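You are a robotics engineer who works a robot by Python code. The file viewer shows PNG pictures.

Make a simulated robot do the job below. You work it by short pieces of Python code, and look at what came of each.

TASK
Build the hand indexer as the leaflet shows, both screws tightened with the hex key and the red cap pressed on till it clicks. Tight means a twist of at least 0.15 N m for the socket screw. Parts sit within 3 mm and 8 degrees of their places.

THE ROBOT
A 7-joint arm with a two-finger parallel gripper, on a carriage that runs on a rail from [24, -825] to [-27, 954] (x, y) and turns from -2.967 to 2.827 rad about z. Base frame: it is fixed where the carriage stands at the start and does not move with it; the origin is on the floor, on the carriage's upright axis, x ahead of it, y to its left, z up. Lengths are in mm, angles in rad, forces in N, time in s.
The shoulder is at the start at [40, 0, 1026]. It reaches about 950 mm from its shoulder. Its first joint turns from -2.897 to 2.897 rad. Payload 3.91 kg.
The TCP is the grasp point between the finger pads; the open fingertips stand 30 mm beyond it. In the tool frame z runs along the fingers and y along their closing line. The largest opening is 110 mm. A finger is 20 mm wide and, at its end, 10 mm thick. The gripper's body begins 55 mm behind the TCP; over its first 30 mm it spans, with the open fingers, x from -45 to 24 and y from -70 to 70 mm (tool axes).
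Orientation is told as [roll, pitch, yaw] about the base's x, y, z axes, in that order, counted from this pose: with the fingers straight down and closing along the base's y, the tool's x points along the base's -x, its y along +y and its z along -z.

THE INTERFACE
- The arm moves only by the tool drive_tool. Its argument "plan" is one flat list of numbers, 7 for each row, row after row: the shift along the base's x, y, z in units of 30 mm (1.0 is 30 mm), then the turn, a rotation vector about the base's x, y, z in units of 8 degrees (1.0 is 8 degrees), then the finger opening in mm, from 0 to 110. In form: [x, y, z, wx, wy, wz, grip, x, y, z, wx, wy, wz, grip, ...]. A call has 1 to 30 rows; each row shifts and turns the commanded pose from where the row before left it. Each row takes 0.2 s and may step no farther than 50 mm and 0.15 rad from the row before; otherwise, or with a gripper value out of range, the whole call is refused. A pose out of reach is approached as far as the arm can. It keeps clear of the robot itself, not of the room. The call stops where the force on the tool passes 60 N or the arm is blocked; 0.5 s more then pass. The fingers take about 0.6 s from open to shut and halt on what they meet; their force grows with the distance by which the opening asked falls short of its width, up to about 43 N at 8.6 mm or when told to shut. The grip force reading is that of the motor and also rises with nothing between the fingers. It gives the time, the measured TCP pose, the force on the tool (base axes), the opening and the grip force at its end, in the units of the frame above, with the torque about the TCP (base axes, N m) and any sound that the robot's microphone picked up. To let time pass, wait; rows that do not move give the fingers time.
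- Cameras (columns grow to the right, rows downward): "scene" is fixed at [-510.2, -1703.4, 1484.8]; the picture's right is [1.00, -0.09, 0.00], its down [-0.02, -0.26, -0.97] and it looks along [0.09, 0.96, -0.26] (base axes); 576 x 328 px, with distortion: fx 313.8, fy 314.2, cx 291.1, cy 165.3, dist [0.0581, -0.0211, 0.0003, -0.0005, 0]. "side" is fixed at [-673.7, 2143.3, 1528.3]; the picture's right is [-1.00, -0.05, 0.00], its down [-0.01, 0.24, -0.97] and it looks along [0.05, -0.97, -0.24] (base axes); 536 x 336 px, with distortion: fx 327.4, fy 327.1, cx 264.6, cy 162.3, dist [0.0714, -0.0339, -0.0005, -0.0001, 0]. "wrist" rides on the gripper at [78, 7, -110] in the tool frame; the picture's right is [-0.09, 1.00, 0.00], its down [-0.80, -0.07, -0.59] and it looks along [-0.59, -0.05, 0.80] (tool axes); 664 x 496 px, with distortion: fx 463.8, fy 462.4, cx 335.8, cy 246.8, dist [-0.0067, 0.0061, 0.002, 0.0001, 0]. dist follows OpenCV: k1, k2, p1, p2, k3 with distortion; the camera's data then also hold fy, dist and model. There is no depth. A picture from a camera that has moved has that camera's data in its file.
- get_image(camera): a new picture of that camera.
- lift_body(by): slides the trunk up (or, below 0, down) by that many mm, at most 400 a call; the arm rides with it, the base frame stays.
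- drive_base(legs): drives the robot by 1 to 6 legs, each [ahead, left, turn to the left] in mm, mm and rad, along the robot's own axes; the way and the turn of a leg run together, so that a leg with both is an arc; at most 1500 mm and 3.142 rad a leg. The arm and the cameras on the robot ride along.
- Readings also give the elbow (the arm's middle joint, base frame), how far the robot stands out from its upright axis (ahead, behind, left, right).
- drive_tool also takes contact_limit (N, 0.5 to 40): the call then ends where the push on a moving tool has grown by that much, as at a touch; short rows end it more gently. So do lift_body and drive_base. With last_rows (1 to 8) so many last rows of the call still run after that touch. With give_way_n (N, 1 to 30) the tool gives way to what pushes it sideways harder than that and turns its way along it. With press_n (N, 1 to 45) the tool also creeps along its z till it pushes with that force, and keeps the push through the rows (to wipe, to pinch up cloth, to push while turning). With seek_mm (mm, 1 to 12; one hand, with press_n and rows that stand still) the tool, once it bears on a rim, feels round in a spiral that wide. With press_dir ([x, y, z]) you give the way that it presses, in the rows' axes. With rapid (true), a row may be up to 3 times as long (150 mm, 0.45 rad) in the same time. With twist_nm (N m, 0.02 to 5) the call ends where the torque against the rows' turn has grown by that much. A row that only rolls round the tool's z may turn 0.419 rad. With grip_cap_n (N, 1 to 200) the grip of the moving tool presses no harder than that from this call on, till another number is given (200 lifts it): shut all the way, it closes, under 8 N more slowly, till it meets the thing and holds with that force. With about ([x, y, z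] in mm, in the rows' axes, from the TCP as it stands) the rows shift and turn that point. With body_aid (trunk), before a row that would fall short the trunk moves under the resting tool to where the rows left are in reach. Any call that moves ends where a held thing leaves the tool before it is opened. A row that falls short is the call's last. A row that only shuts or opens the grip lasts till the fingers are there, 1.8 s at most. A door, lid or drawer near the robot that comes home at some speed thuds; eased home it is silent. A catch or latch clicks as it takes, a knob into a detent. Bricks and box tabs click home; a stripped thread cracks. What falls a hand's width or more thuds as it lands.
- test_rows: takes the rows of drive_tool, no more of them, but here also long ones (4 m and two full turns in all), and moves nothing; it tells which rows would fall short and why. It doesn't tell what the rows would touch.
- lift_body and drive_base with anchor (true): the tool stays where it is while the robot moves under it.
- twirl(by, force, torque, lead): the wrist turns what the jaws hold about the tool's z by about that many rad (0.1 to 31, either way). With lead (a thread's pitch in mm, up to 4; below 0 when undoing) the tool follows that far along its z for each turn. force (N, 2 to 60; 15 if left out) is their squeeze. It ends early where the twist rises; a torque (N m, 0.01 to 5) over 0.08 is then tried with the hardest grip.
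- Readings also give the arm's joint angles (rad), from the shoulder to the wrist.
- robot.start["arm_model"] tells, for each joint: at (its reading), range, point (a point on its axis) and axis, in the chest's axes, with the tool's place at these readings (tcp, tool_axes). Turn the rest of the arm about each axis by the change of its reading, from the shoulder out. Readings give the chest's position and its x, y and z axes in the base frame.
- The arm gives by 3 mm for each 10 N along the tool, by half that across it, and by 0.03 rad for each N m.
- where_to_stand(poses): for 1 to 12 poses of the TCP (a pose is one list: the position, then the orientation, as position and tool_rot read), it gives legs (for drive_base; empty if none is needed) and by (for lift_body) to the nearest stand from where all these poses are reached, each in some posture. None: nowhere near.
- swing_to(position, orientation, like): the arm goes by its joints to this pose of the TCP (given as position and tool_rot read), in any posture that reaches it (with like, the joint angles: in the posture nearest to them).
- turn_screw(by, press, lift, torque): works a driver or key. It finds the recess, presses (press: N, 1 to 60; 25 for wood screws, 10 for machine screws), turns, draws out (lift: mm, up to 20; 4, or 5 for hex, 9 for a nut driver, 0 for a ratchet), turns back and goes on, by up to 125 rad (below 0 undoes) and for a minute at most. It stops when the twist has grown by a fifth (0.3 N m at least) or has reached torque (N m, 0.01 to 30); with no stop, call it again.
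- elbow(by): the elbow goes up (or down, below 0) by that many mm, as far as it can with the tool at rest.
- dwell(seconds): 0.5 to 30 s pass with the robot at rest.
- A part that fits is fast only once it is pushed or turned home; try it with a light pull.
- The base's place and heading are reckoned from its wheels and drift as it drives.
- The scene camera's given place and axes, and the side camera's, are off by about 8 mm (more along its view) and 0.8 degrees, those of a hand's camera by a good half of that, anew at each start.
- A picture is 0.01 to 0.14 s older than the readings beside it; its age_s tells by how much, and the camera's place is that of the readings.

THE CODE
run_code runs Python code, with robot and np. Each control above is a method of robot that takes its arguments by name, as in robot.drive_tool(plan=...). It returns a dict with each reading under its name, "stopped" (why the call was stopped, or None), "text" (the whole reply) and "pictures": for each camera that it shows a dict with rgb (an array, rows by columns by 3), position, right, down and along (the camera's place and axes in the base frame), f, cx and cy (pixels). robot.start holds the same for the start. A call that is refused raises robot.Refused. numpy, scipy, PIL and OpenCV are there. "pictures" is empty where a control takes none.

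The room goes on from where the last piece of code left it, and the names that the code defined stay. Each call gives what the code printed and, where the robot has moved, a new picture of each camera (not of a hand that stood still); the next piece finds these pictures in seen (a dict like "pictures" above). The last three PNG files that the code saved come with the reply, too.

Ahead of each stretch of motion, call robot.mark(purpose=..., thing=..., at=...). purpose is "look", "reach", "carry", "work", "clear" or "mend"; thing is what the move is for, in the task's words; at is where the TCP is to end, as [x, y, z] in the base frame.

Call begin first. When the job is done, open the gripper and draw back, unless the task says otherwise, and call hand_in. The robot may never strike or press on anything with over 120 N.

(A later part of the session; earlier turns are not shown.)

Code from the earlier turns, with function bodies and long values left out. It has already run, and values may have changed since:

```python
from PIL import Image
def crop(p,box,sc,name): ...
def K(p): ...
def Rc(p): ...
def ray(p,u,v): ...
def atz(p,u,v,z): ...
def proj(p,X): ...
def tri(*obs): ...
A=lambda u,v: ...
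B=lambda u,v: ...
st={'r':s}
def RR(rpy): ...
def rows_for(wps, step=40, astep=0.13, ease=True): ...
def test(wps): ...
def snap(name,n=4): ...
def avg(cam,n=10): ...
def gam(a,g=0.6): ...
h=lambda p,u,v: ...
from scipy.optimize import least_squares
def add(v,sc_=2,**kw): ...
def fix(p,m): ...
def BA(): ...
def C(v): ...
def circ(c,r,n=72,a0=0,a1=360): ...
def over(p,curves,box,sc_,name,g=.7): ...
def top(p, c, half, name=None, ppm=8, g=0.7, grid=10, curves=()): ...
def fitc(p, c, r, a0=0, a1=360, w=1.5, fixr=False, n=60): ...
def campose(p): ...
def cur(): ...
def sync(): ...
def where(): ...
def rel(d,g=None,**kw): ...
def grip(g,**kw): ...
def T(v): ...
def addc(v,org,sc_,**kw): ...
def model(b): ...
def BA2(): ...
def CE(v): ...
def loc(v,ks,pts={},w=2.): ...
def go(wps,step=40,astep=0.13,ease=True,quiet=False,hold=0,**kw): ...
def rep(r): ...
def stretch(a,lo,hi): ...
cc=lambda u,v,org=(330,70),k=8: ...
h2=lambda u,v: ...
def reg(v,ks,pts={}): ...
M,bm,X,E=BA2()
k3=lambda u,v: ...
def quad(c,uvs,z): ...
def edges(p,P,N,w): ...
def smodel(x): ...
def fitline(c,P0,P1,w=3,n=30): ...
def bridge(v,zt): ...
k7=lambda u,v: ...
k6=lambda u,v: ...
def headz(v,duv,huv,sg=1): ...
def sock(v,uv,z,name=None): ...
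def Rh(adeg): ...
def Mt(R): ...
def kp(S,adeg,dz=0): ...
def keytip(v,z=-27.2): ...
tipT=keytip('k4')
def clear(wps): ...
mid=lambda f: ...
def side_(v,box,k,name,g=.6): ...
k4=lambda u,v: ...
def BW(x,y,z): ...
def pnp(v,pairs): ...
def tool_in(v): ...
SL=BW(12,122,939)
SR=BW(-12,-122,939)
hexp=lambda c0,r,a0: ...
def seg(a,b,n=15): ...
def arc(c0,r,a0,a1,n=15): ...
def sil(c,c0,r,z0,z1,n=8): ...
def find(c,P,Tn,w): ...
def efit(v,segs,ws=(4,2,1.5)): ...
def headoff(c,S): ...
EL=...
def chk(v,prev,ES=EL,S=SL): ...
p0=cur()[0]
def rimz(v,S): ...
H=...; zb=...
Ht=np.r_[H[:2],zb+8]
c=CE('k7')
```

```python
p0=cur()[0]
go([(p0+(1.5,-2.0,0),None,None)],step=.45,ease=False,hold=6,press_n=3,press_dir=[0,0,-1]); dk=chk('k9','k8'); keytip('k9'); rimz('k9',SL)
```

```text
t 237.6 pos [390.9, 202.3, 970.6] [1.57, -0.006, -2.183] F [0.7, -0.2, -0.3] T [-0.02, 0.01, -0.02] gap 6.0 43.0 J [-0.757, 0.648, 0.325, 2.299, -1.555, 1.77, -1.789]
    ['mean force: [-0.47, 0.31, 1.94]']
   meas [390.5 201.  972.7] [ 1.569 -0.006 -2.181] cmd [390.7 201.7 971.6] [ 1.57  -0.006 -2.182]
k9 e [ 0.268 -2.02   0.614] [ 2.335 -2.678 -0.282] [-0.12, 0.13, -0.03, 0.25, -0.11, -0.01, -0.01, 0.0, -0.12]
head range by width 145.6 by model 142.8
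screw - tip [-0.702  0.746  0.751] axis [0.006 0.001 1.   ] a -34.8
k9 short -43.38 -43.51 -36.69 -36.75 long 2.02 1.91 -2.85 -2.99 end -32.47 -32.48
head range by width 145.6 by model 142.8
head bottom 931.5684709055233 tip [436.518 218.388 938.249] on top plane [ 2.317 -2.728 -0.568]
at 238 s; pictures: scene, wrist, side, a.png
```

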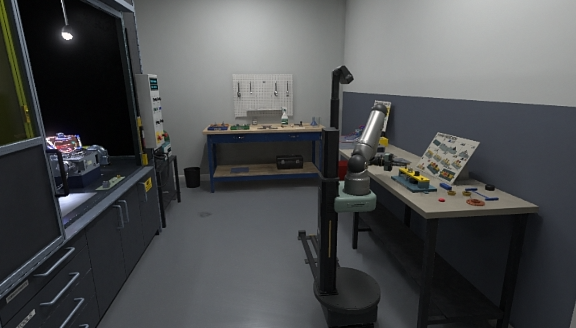

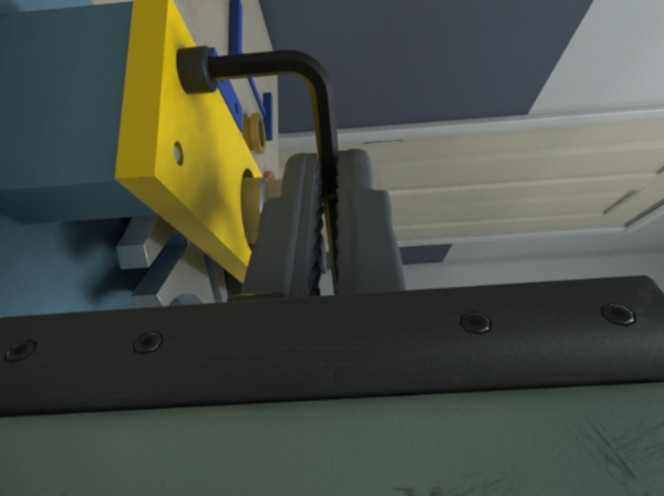

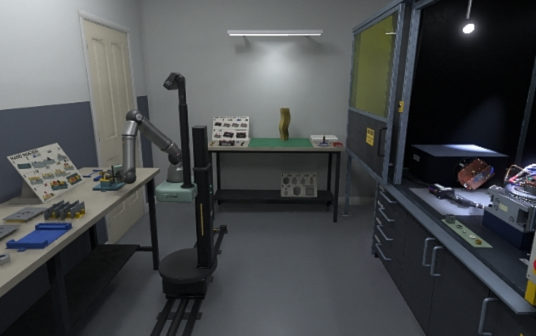

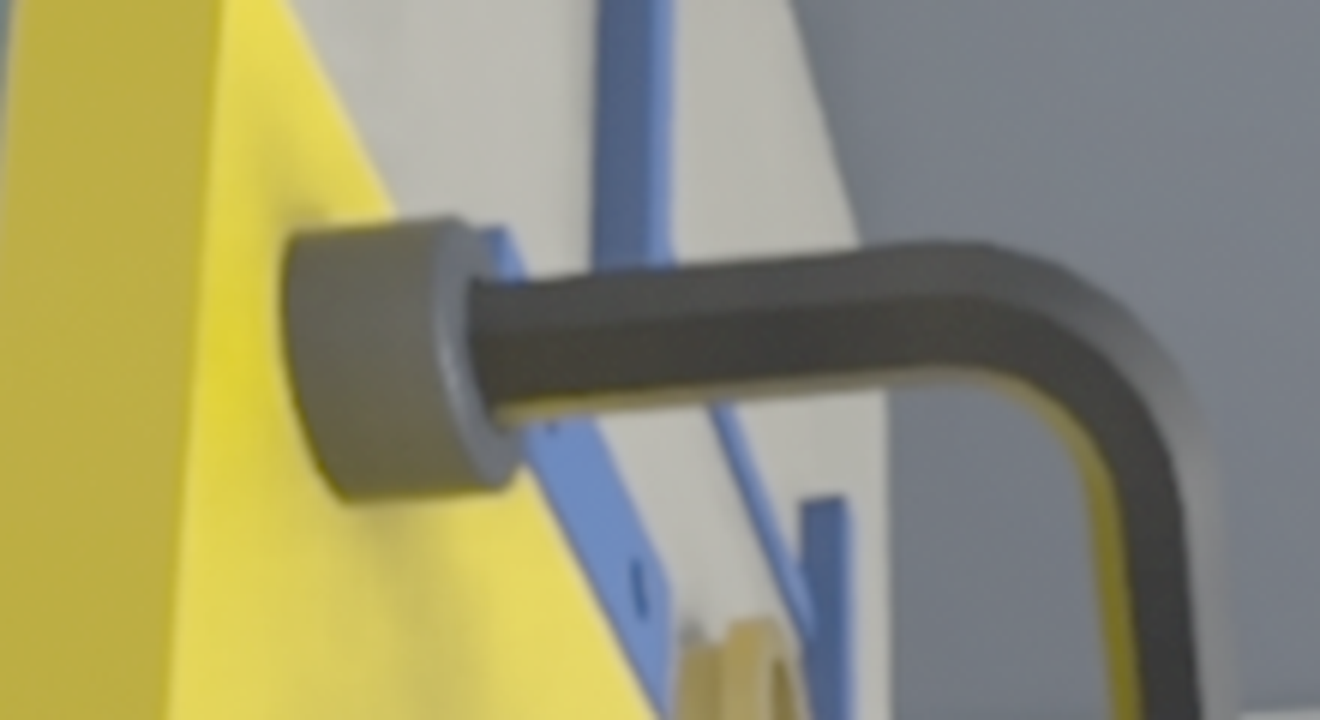

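```python
p0=cur()[0]
go([(p0+(-0.5,0.6,0),None,None)],step=.2,ease=False,hold=5,press_n=6,press_dir=[0,0,-1]); dk=chk('k10','k9'); keytip('k10'); rimz('k10',SL)
```

```text
t 239.6 pos [391.4, 200.4, 966.3] [1.577, 0.007, -2.182] F [-0.2, -0.5, 5.2] T [0.04, -0.26, 0.01] gap 6.0 42.7 J [-0.763, 0.665, 0.319, 2.297, -1.555, 1.777, -1.763]
    ['mean force: [-0.26, -0.61, 5.67]']
   meas [389.8 200.7 966.5] [ 1.575  0.007 -2.183] cmd [390.6 200.6 966.4] [ 1.576  0.007 -2.182]
k10 e [ 0.477 -0.837  0.76 ] [ 2.104 -0.324 -1.376] [-0.12, 0.11, -0.09, 0.17, -0.08, 0.03, -0.01, 0.0, -0.1]
head range by width 146.1 by model 142.9
screw - tip [-0.618  0.922  4.849] axis [-0.006 -0.004  1.   ] a -34.9
k10 short -43.39 -43.66 -36.73 -36.72 long 2.1 1.99 -2.74 -2.96 end -32.3 -32.3
head range by width 146.1 by model 142.9
head bottom 931.5171092238734 tip [436.448 218.222 934.151] on top plane [ 11.852 -13.344  -0.517]
at 240 s; pictures: scene, wrist, side, a.png
```

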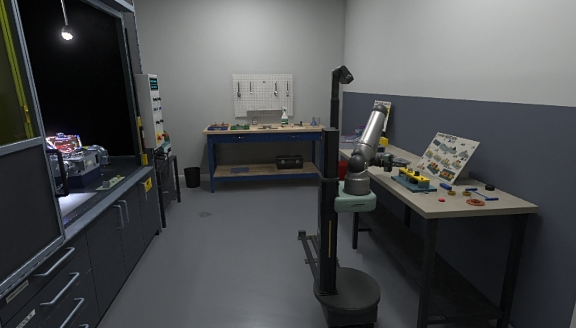

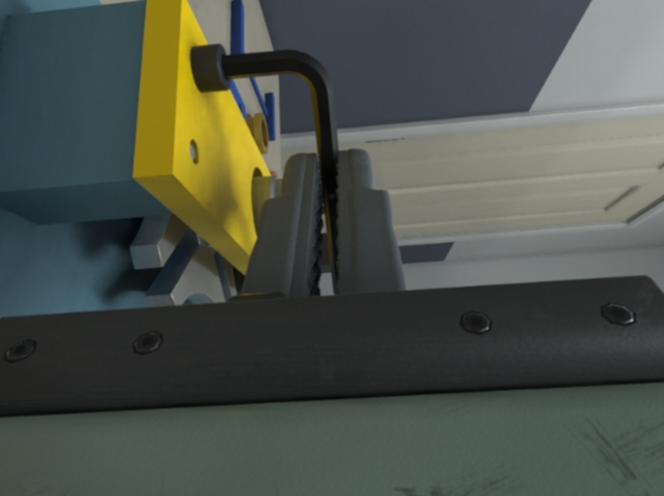

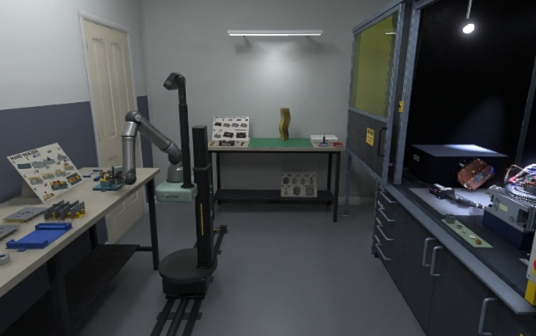

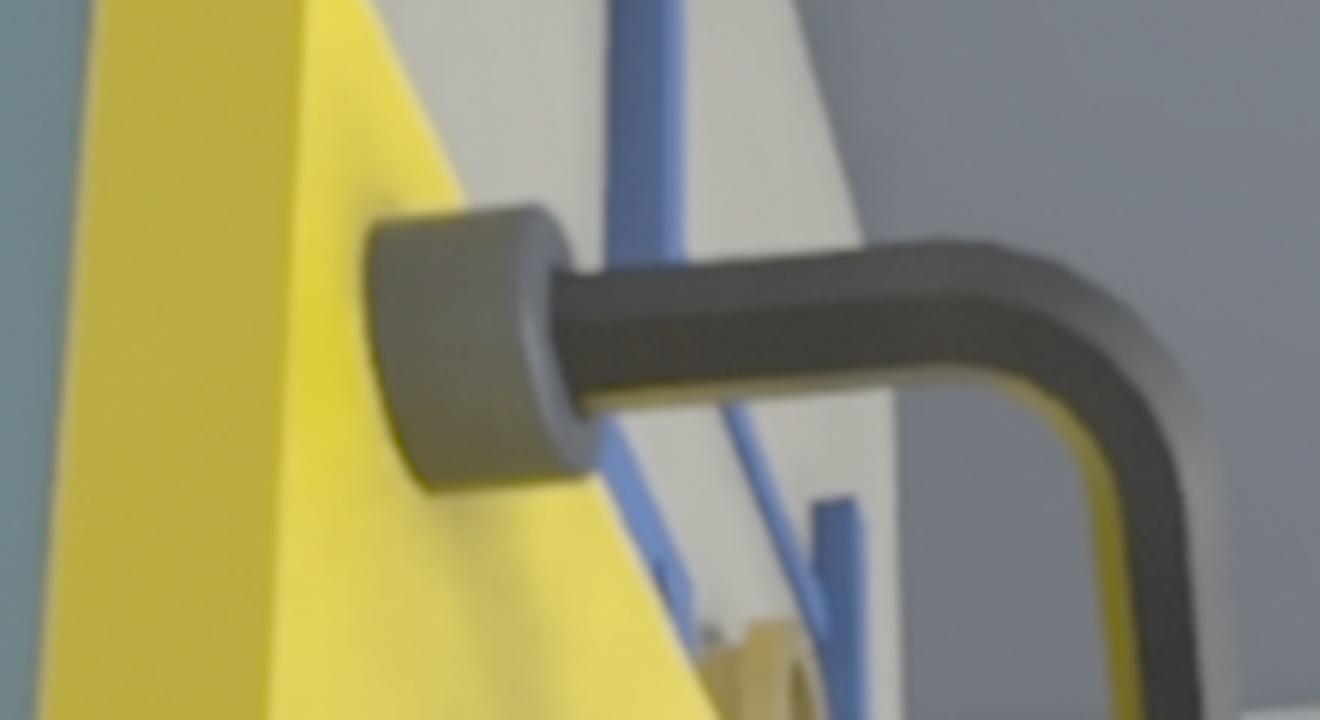

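```python
tp,Rt=tool_in('k10'); tipC=tipT+0.8*Rt.T@np.r_[dk[:2],0]; print(tipC)
def tq(r):
    ab=Mt(RR(r['tool_rot']))@tipC; F=np.array(r.get('mean force',r['force'])); t=np.array(r['ft_torque'])-np.cross(ab,F); return t
def turn(deg,per=2.,hold=3,**kw):
    p,R=cur(); ab=Mt(R)@tipC; n=int(np.ceil(abs(deg)/per))
    rows=[[0,0,0,0,0,deg/n/8,0]]*n+[[0]*7]*hold
    r=robot.drive_tool(plan=[float(x) for row in rows for x in row],about=[float(x) for x in ab],**kw); st['r']=r; rep(r); sync()
    z=Mt(cur()[1])[:,2]; print('   a',np.degrees(np.arctan2(z[1],z[0])).round(1),'torque about tip',tq(r),'tip',cur()[0]+Mt(cur()[1])@tipC); return r
r=turn(-12,twist_nm=0.3)
p=snap('k11',4); side_('k11',(130,10,350,130),6,'a.png',.5); keytip('k11')
```

```text
[ 40.413 -31.8    26.373]
t 241.7 pos [388.1, 211.7, 966.8] [1.58, 0.004, -2.392] F [-1.5, -2.3, 8.7] T [-0.15, -0.24, 0.06] gap 6.0 43.0 J [-0.885, 0.7, 0.187, 2.14, -1.34, 1.773, -1.838]
    ['mean force: [-1.17, -3.33, 8.71]']
   a -47.0 torque about tip [ 33.812 379.72  149.888] tip [435.969 219.576 935.612]
k11 short -43.36 -43.62 -36.66 -36.75 long 2.05 1.94 -2.81 -2.96 end -31.38 -32.57
at 242 s; pictures: scene, wrist, side, a.png
```

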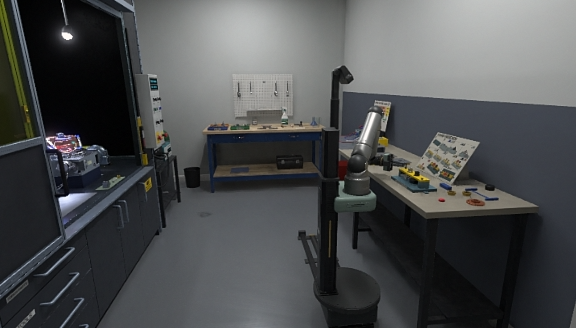

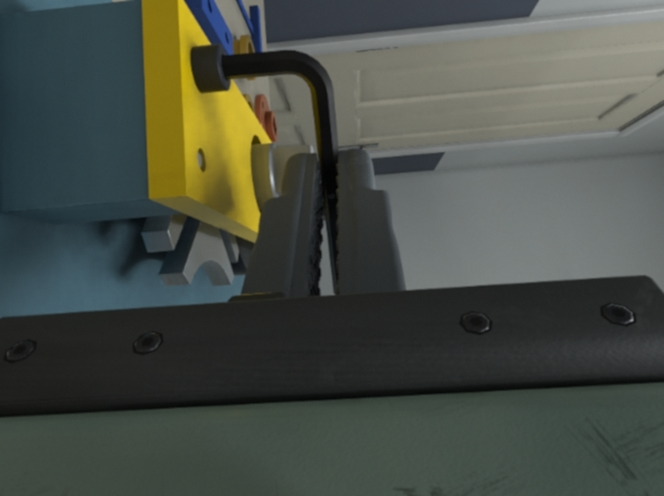

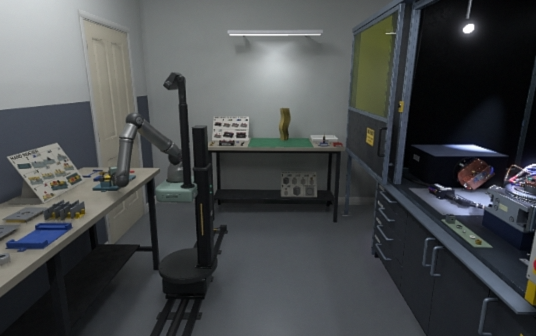

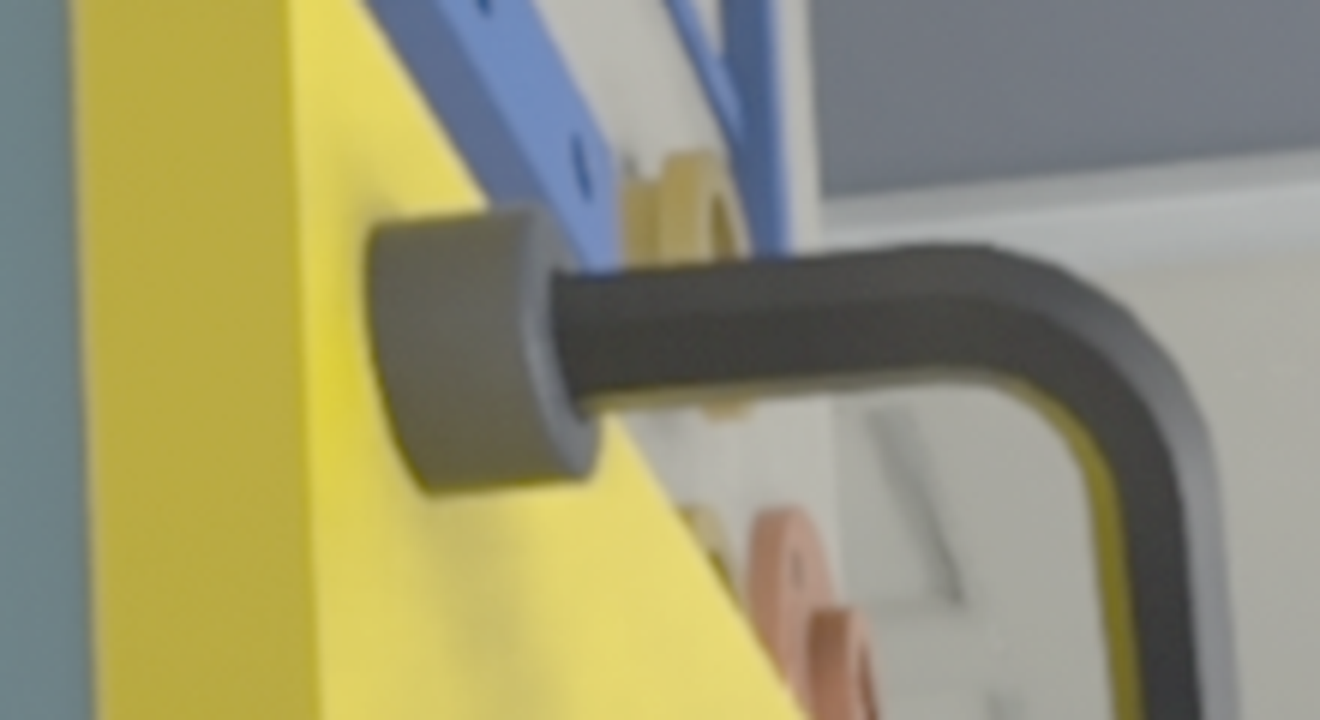

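```python
def tq(r):
    ab=Mt(RR(r['tool_rot']))@tipC/1000; return [(np.array(r['ft_torque'])-np.cross(ab,np.array(F))).round(2) for F in(r.get('mean force',r['force']),r['force'])]
r=turn(-8,twist_nm=0.3)
p=snap('k12',4); side_('k12',(130,10,350,130),6,'a.png',.5); keytip('k12')
```

```text
t 243.2 pos [387.4, 217.3, 967.3] [1.577, 0.003, -2.523] F [1.7, -1.8, 9.4] T [-0.23, -0.17, 0.14] gap 6.0 42.4 J [-0.934, 0.731, 0.119, 2.04, -1.218, 1.789, -1.89]
    ['mean force: [1.12, -2.36, 9.67]']
   a -54.5 torque about tip [array([-0.17,  0.33,  0.26]), array([-0.19,  0.34,  0.23])] tip [435.872 219.301 936.331]
k12 short -43.27 -43.46 -36.54 -36.58 long 1.91 1.84 -2.86 -3.07 end -32.49 -33.02
at 243 s; pictures: scene, wrist, side, a.png
```

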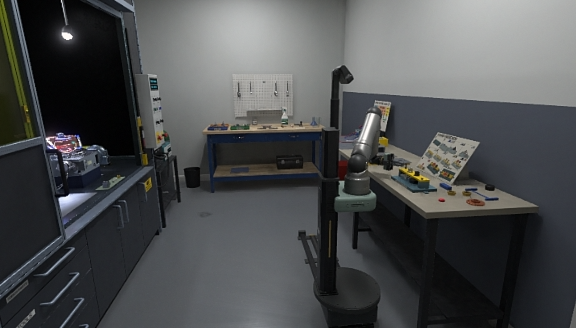

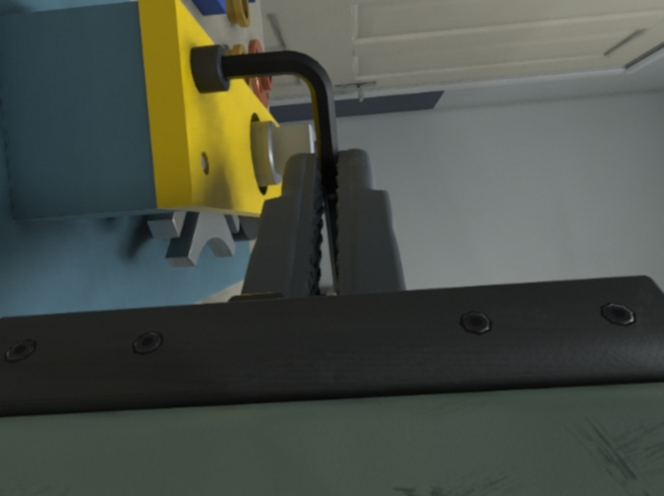

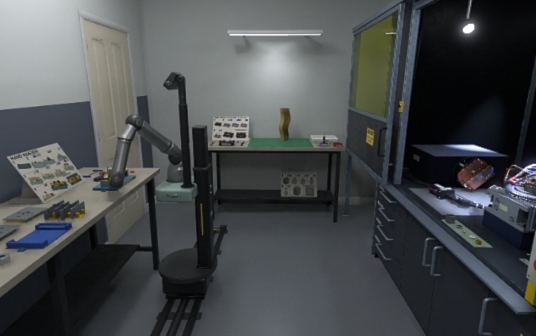

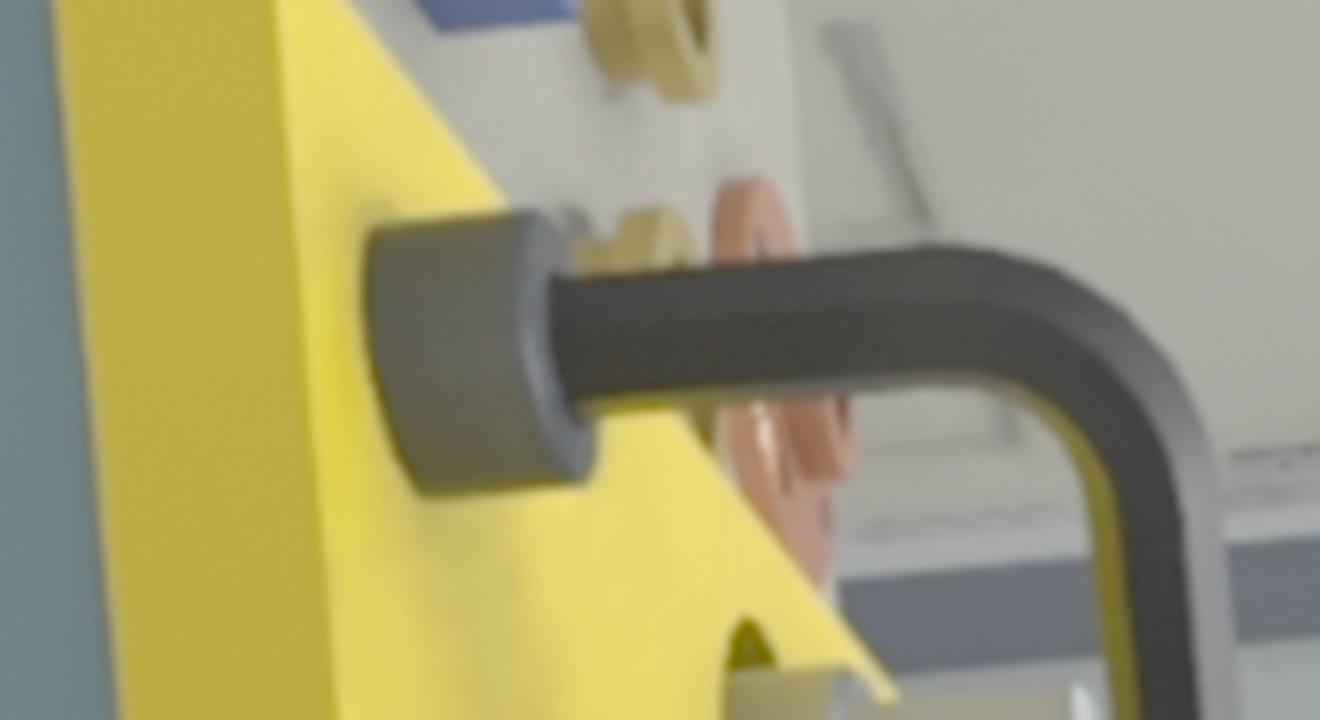

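```python
def turn(deg,per=2.,hold=3,shift=(0,0,0),**kw):
    p,R=cur(); ab=Mt(R)@tipC; n=int(np.ceil(abs(deg)/per))
    rows=[[*(np.array(shift)/30/n),0,0,deg/n/8,0]]*n+[[0]*7]*hold
    r=robot.drive_tool(plan=[float(x) for row in rows for x in row],about=[float(x) for x in ab],**kw); st['r']=r; rep(r); sync()
    z=Mt(cur()[1])[:,2]; print('   a',np.degrees(np.arctan2(z[1],z[0])).round(1),'torque about tip',tq(r),'tip',cur()[0]+Mt(cur()[1])@tipC); return r
r=turn(-12,shift=(0,0,0.8),twist_nm=0.25)
p=snap('k13',4); side_('k13',(130,10,350,130),6,'a.png',.5); keytip('k13')
```

```text
t 245.1 pos [389.8, 227.0, 966.6] [1.577, -0.001, -2.733] F [4.0, -5.0, 5.2] T [-0.16, -0.11, 0.21] gap 6.0 42.4 J [-1.023, 0.785, -0.03, 1.881, -1.028, 1.817, -1.986]
    ['mean force: [4.4, -4.42, 7.34]']
   a -66.6 torque about tip [array([0.04, 0.38, 0.38]), array([0.04, 0.26, 0.41])] tip [437.394 218.198 935.745]
k13 short -42.79 -42.78 -36.21 -36.16 long 1.82 1.76 -3.61 -4.29 end -33.01 -33.52
at 245 s; pictures: scene, wrist, side, a.png
```

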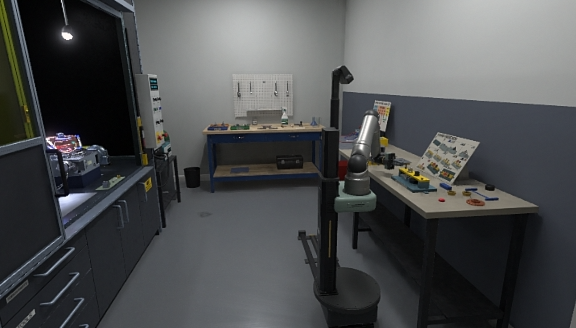

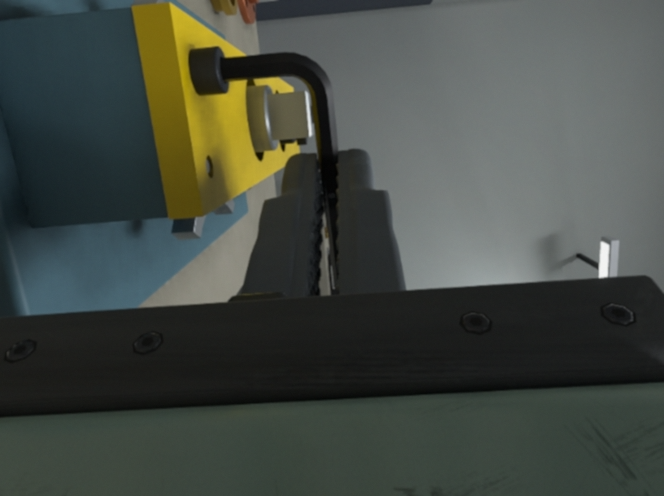

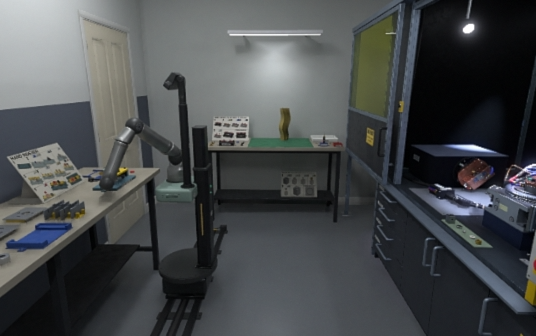

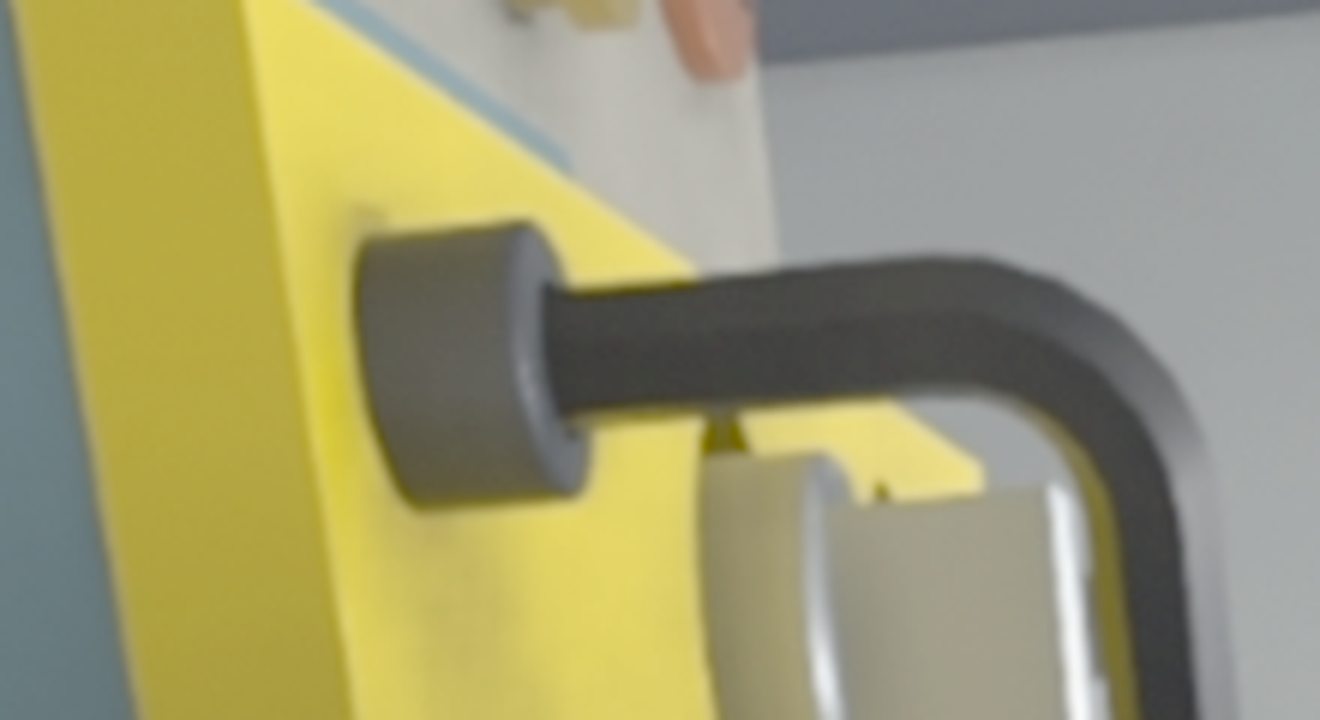

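```python
robot.mark(purpose='clear',thing='hex key out of the left screw',at=list(cur()[0]+(0,0,20)))
r=turn(2.5,per=1.3,shift=(0,0,1),hold=2)
rel((0,0,16),step=4,ease=False,contact_limit=7)
p=snap('k14',8); side_('k14',(130,10,400,230),5,'a.png',.5); keytip('k14')
```

```text
t 246.0 pos [388.7, 224.7, 968.9] [1.568, -0.006, -2.698] F [-1.6, -1.8, -0.9] T [-0.02, 0.02, -0.06] gap 6.0 42.5 J [-1.025, 0.771, -0.024, 1.908, -1.049, 1.796, -1.983]
    ['mean force: [0.66, -2.1, -0.48]']
   a -64.6 torque about tip [array([0.04, 0.02, 0.04]), array([ 0.03, -0.07,  0.04])] tip [435.525 218.239 936.683]
t 247.2 pos [388.0, 225.5, 971.6] [1.57, 0.002, -2.698] F [0.0, -0.8, 2.9] T [-0.08, -0.2, -0.09] gap 6.0 42.6 J [-1.026, 0.764, -0.024, 1.908, -1.051, 1.803, -1.983]
    ["stopped in row 3: the force on the tool changed by as much as was asked; the commanded pose now lies on the row's line, as far along as the tool got"]
   meas [387.1 224.7 972.5] [ 1.571  0.002 -2.699] cmd [387.9 224.8 972. ] [ 1.569 -0.006 -2.698]
k14 short -43.1 -43.28 -36.4 -36.68 long 1.82 1.72 -2.95 -3.06 end -32.97 -33.02
at 247 s; pictures: scene, wrist, side, a.png
```

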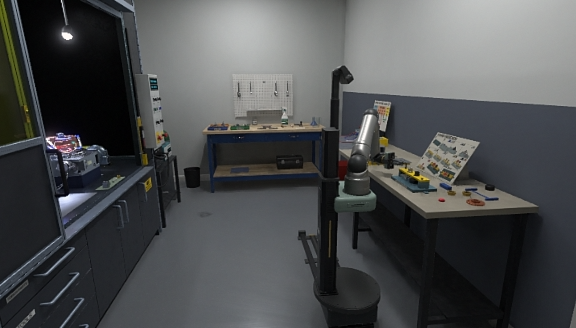

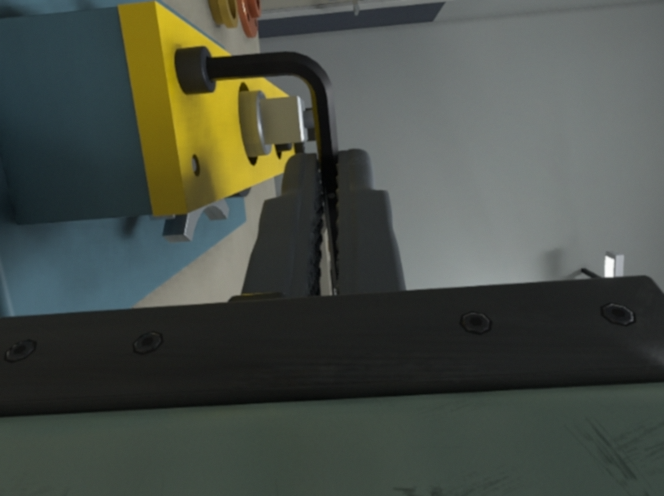

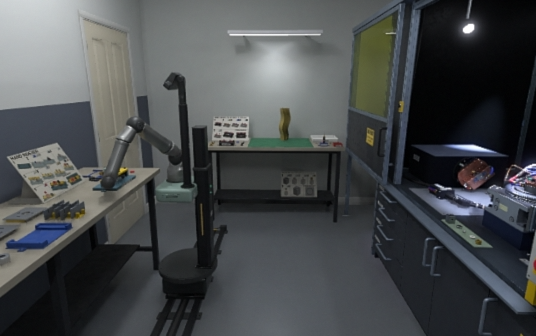

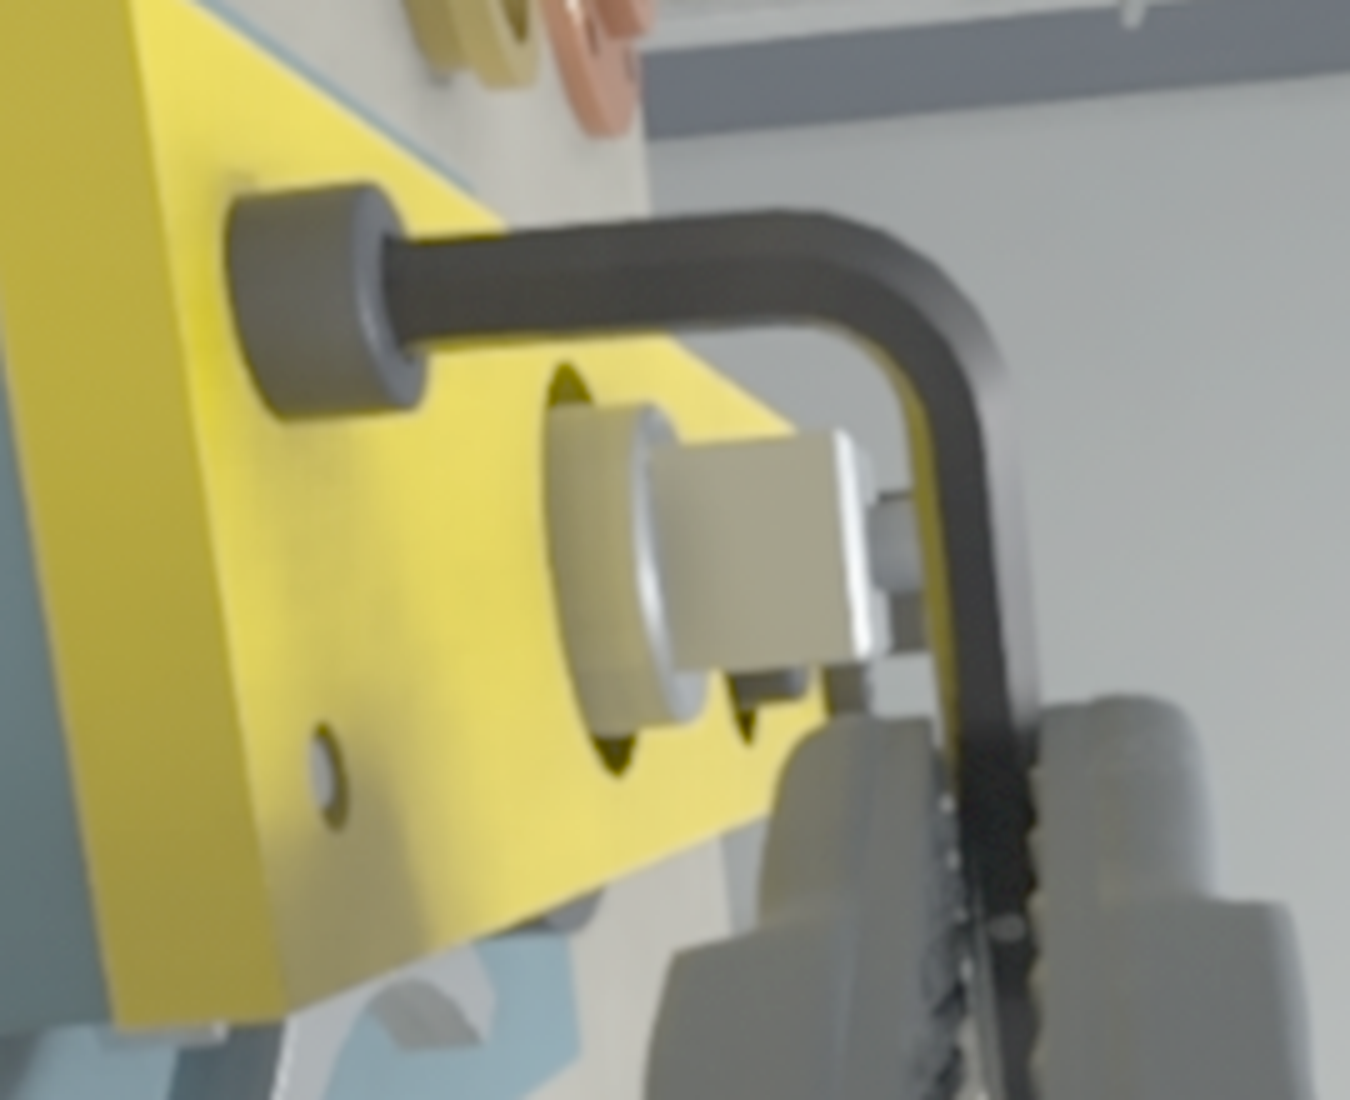

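```python
rel((0,0,15),step=3,ease=False,contact_limit=11)
p=snap('k15',8); side_('k15',(130,10,400,230),5,'a.png',.5); keytip('k15')
```

```text
t 248.6 pos [388.8, 226.3, 986.5] [1.565, -0.003, -2.696] F [0.6, -0.1, 0.7] T [0.03, -0.01, 0.01] gap 6.0 42.8 J [-1.026, 0.73, -0.023, 1.913, -1.056, 1.813, -2.012]
   meas [386.5 226.6 987.6] [ 1.566 -0.005 -2.696] cmd [387.9 224.8 987. ] [ 1.569 -0.006 -2.698]
k15 short -43.09 -43.27 -36.37 -36.73 long 1.77 1.69 -2.99 -3.03 end -31.98 -31.94
at 249 s; pictures: scene, wrist, side, a.png
```

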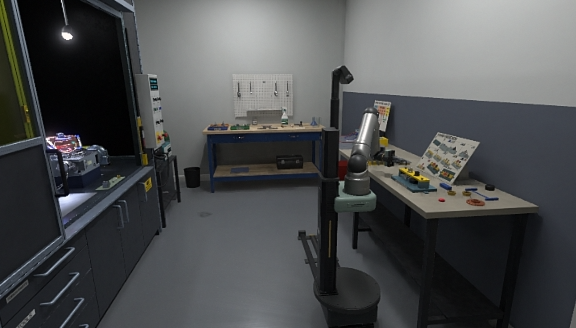

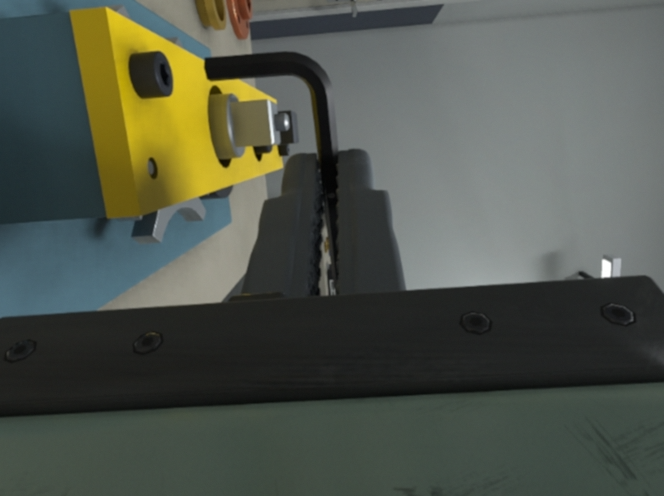

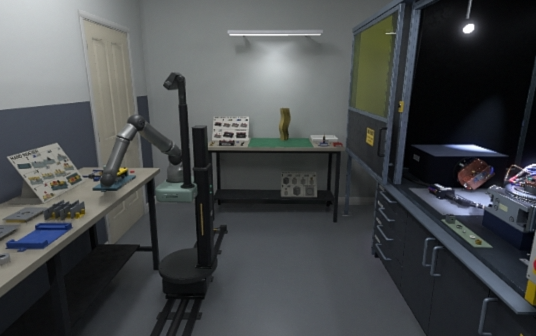

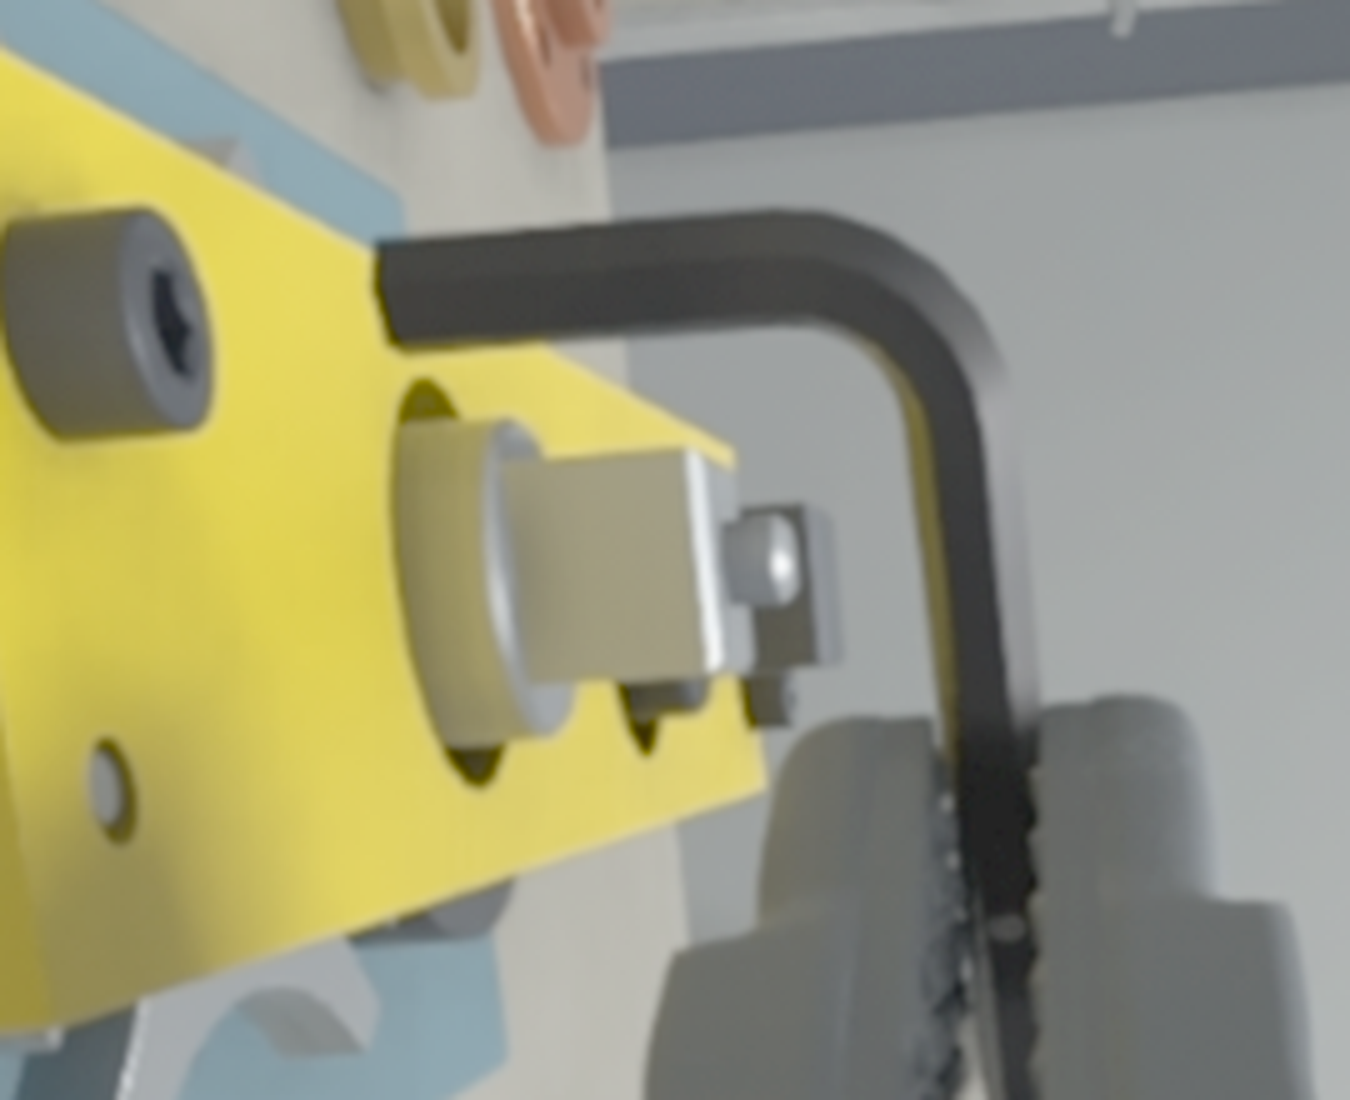

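```python
tipC=tipC+(0,0,-0.7); tipT0=tipT.copy(); tipT=tipC.copy()
q=kp(SR,-23,48); print(q[0])
robot.mark(purpose='carry',thing='hex key',at=list(kp(SR,-23,10)[0]))
W=[(q[0]+(-8.6,300,0),q[1],0)]; clear(W); test(W+[(kp(SR,-23,-5)[0]+(-8.6,300,0),q[1],0),(kp(SR,-55,-5)[0]+(-8.6,300,0),Rh(-55),0)])
_c=st['cmd']; st['cmd']=q[:2]; clear([kp(SR,-23,-5),kp(SR,-40,-5),kp(SR,-55,-5)]); st['cmd']=_c
go(W,step=20,astep=.12)
r=robot.drive_base(legs=[[8.6,-300,0]]); st['r']=r; rep(r); sync(); where(); print(r['robot x, y, heading'])
p=snap('m1',6); side_('m1',(0,0,330,250),4,'a.png')
```

```text
[ 379.822  -52.144 1018.8  ]
min leaf, bridge, hubs, bench [225.  25.  49.  59.]
every row is in reach
min leaf, bridge, hubs, bench [248.   2.   3.  36.]
t 250.8 pos [370.3, 250.6, 1018.5] [1.572, 0.001, -1.971] F [0.3, -0.8, 0.0] T [0.03, 0.02, -0.01] gap 6.0 43.0 J [-1.127, 0.48, 0.044, 2.337, -1.583, 1.588, -1.894]
   meas [ 369.7  250.  1019.4] [ 1.57   0.001 -1.97 ] cmd [ 371.2  247.9 1018.8] [ 1.571  0.    -1.972]
t 252.9 pos [378.1, -51.6, 1018.1] [1.57, 0.002, -1.966] F [0.2, 0.1, 0.1] T [0.01, 0.0, -0.02] gap 6.0 43.2 J [-1.127, 0.48, 0.044, 2.335, -1.581, 1.588, -1.895]
   meas [ 376.5  -50.7 1017.9] [ 1.572  0.001 -1.967] cmd [ 377.3  -51.2 1018. ] [ 1.571  0.002 -1.966]
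[7.1, -306.6, 0.009]
at 253 s; pictures: scene, wrist, side, a.png
```

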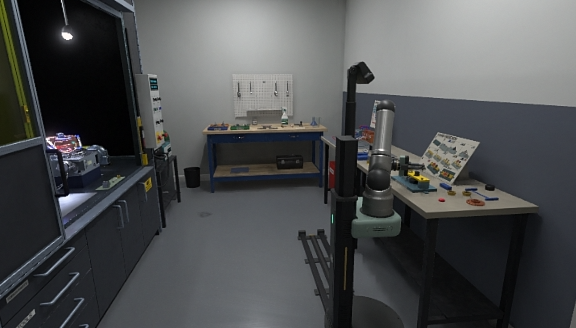

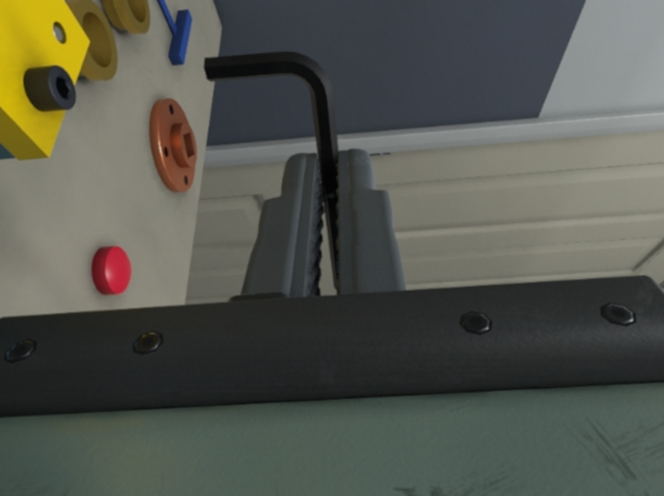

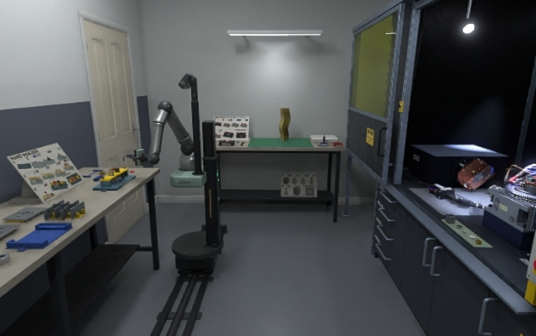

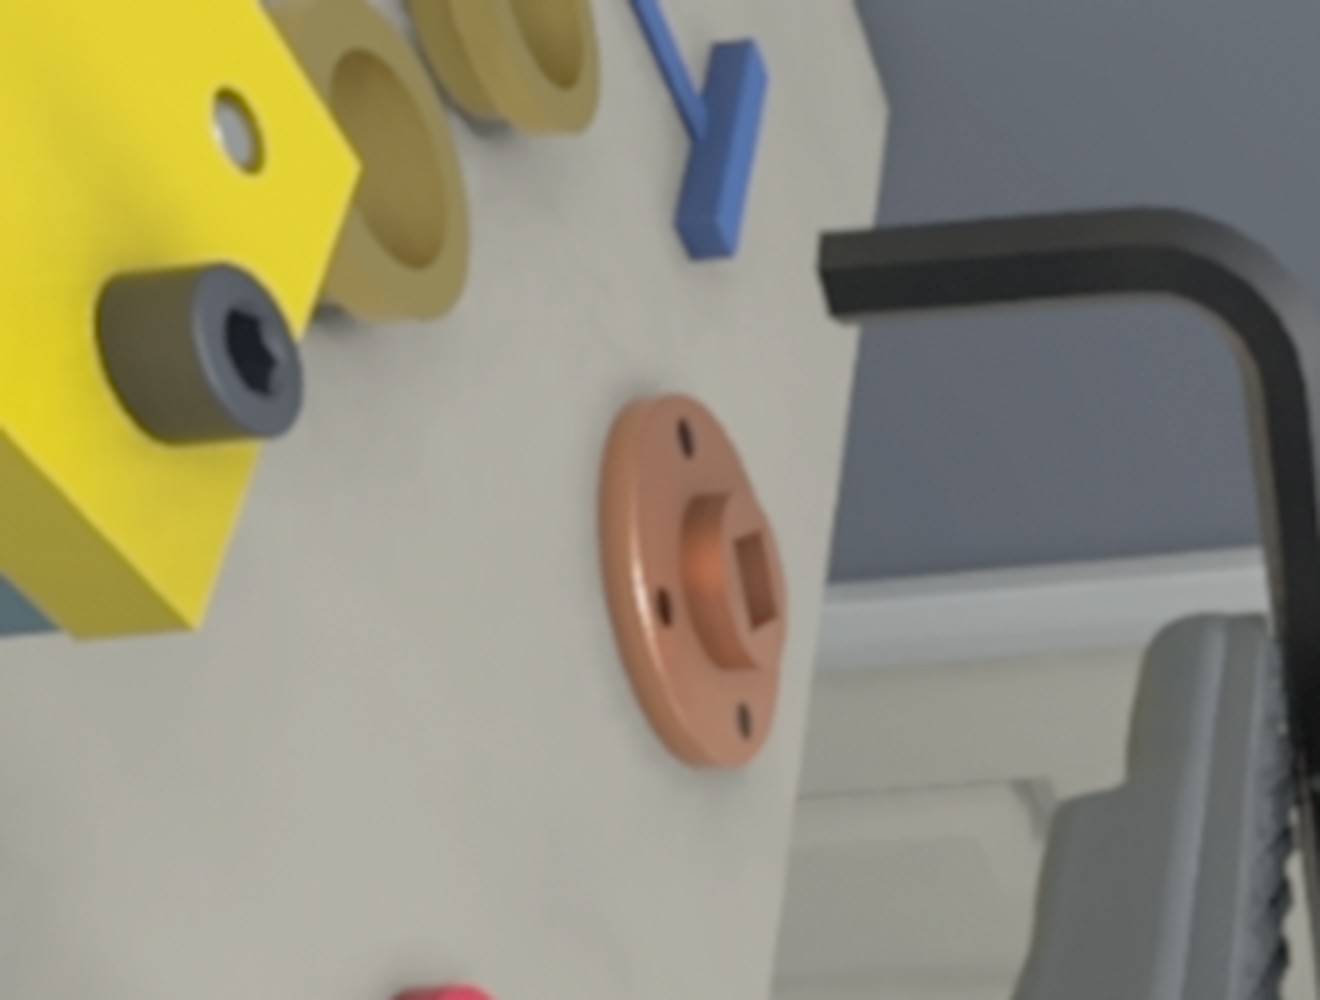

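```python
snap('m1',16)
c=pnp('m1',[(BW(-28,-134,931),k4(196,629)),(BW(-28,-134,921),k4(75,640)),(BW(28,-134,931),k4(362,163)),(BW(15,-122,931),k4(238,131)),(SR+(0,0,.5),k4(252,349))])
ER=[seg(BW(-26,-134,931),BW(-12,-134,931)),seg(BW(5,-134,931),BW(26,-134,931)),seg(BW(-28,-134,922),BW(-28,-134,930),8),seg(BW(-28,-132,931),BW(-28,-85,931),25),seg(BW(-28,-132,921),BW(-28,-112,921)),seg(BW(28,-132,931),BW(28,-105,931))]
c=efit('m1',ER);tp,Rt=tool_in('m1');H,zb,tw=rimz('m1',SR);print(H-SR,H-tw,tp-cur()[0],np.degrees(np.arctan2(Rt[1,2],Rt[0,2])))
qq=dict(c);qq['rgb']=stretch(c['rgb'],0,80)
Image.fromarray(np.hstack([top(qq,np.r_[H[:2],zb+7.4],8,None,ppm=35,grid=0,curves=[hexp(H,3.55,np.radians(a))] if a else []) for a in(0,7)])).save('a.png')
_c=st['cmd']; st['cmd']=q[:2]; clear([kp(SR,-23,-5),kp(SR,-35,-5),kp(SR,-46,-5)]); st['cmd']=_c
```

```text
m1 e [ 0.503 -0.456  1.186] [  0.337 -10.722   7.467] res [-0.4 -0.3 -0.9  0.  -1.1 -1.   0.9  0.9  1.4  0.3]
m1 e [ 2.245 -0.721  0.096] [ 1.27  -2.01  -1.827] [-0.02, 0.1, -0.14, 0.0, 0.0, 0.0]
head range by width 149.1 by model 146.6
head bottom 931.1160937968671 tip [416.826 -21.107 985.056] on top plane [-124.447   91.183   -0.116]
[0.341 0.45  0.   ] [  2.759  -3.418 -46.056] [ 0.319  2.585 -1.109] -22.60271485817174
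min leaf, bridge, hubs, bench [266.   2.  24.  36.]
at 253 s; pictures: a.png
```

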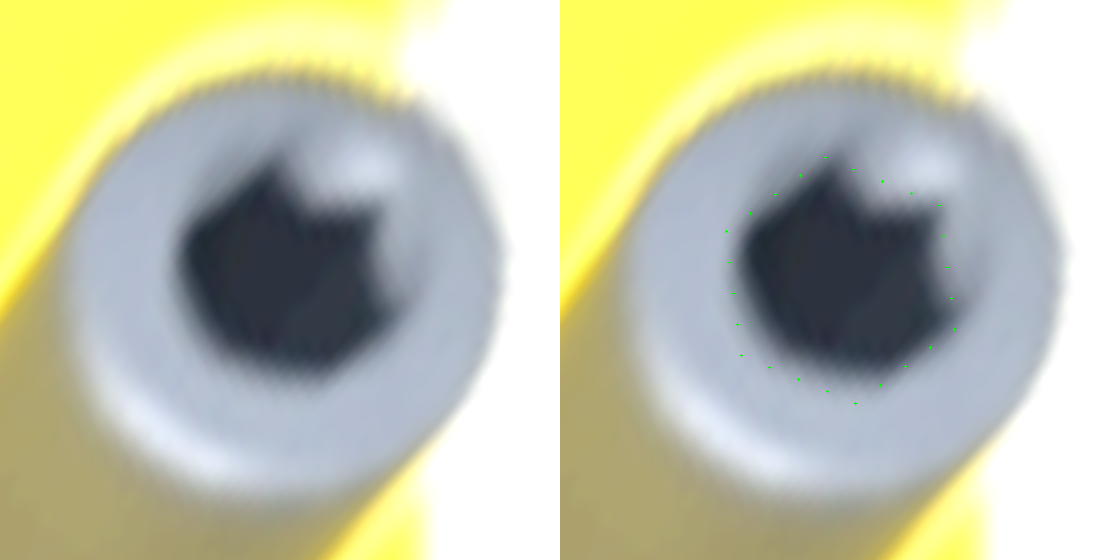

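```python
robot.mark(purpose='work',thing='right screw with the hex key',at=list(cur()[0]+(2.8,-3.4,-51)))
p0=cur()[0]
go([(p0+(2.6,-3.0,-28),None,None),(p0+(2.6,-3.0,-41.5),None,None)],step=8)
p=snap('m2',8); side_('m2',(0,0,330,250),4,'b.png')
ER=[seg(BW(-26,-134,931),BW(-10,-134,931)),seg(BW(14,-134,931),BW(26,-134,931)),seg(BW(-28,-134,922),BW(-28,-134,930),8),seg(BW(-28,-132,931),BW(-28,-85,931),25),seg(BW(-28,-132,921),BW(-28,-85,921),25),seg(BW(28,-132,931),BW(28,-115,931),8),seg(BW(-27.8,-133.8,900),BW(-27.8,-133.8,919),8)]
dk=chk('m2','m1',ER,SR); rimz('m2',SR)
```

```text
t 254.8 pos [381.1, -55.1, 975.6] [1.571, 0.002, -1.966] F [0.1, -0.2, -0.5] T [0.0, 0.02, 0.01] gap 6.0 42.9 J [-1.122, 0.599, 0.038, 2.332, -1.592, 1.59, -1.78]
   meas [379.8 -54.4 976.1] [ 1.574  0.002 -1.967] cmd [379.9 -54.2 976.5] [ 1.571  0.002 -1.966]
m2 e [ 1.465 -1.09  -0.29 ] [-0.852 -1.888 -7.704] [0.37, -0.01, 0.24, -0.12, 0.0, 0.0, -0.95]
head range by width 143.7 by model 141.9
screw - tip [ 0.265  1.046 -3.763] axis [0.003 0.001 1.   ] a -22.7
head range by width 143.7 by model 141.9
head bottom 931.1547615968761 tip [419.21  -25.71  942.763] on top plane [-9.706  8.532 -0.155]
at 255 s; pictures: scene, wrist, side, b.png, a.png
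```

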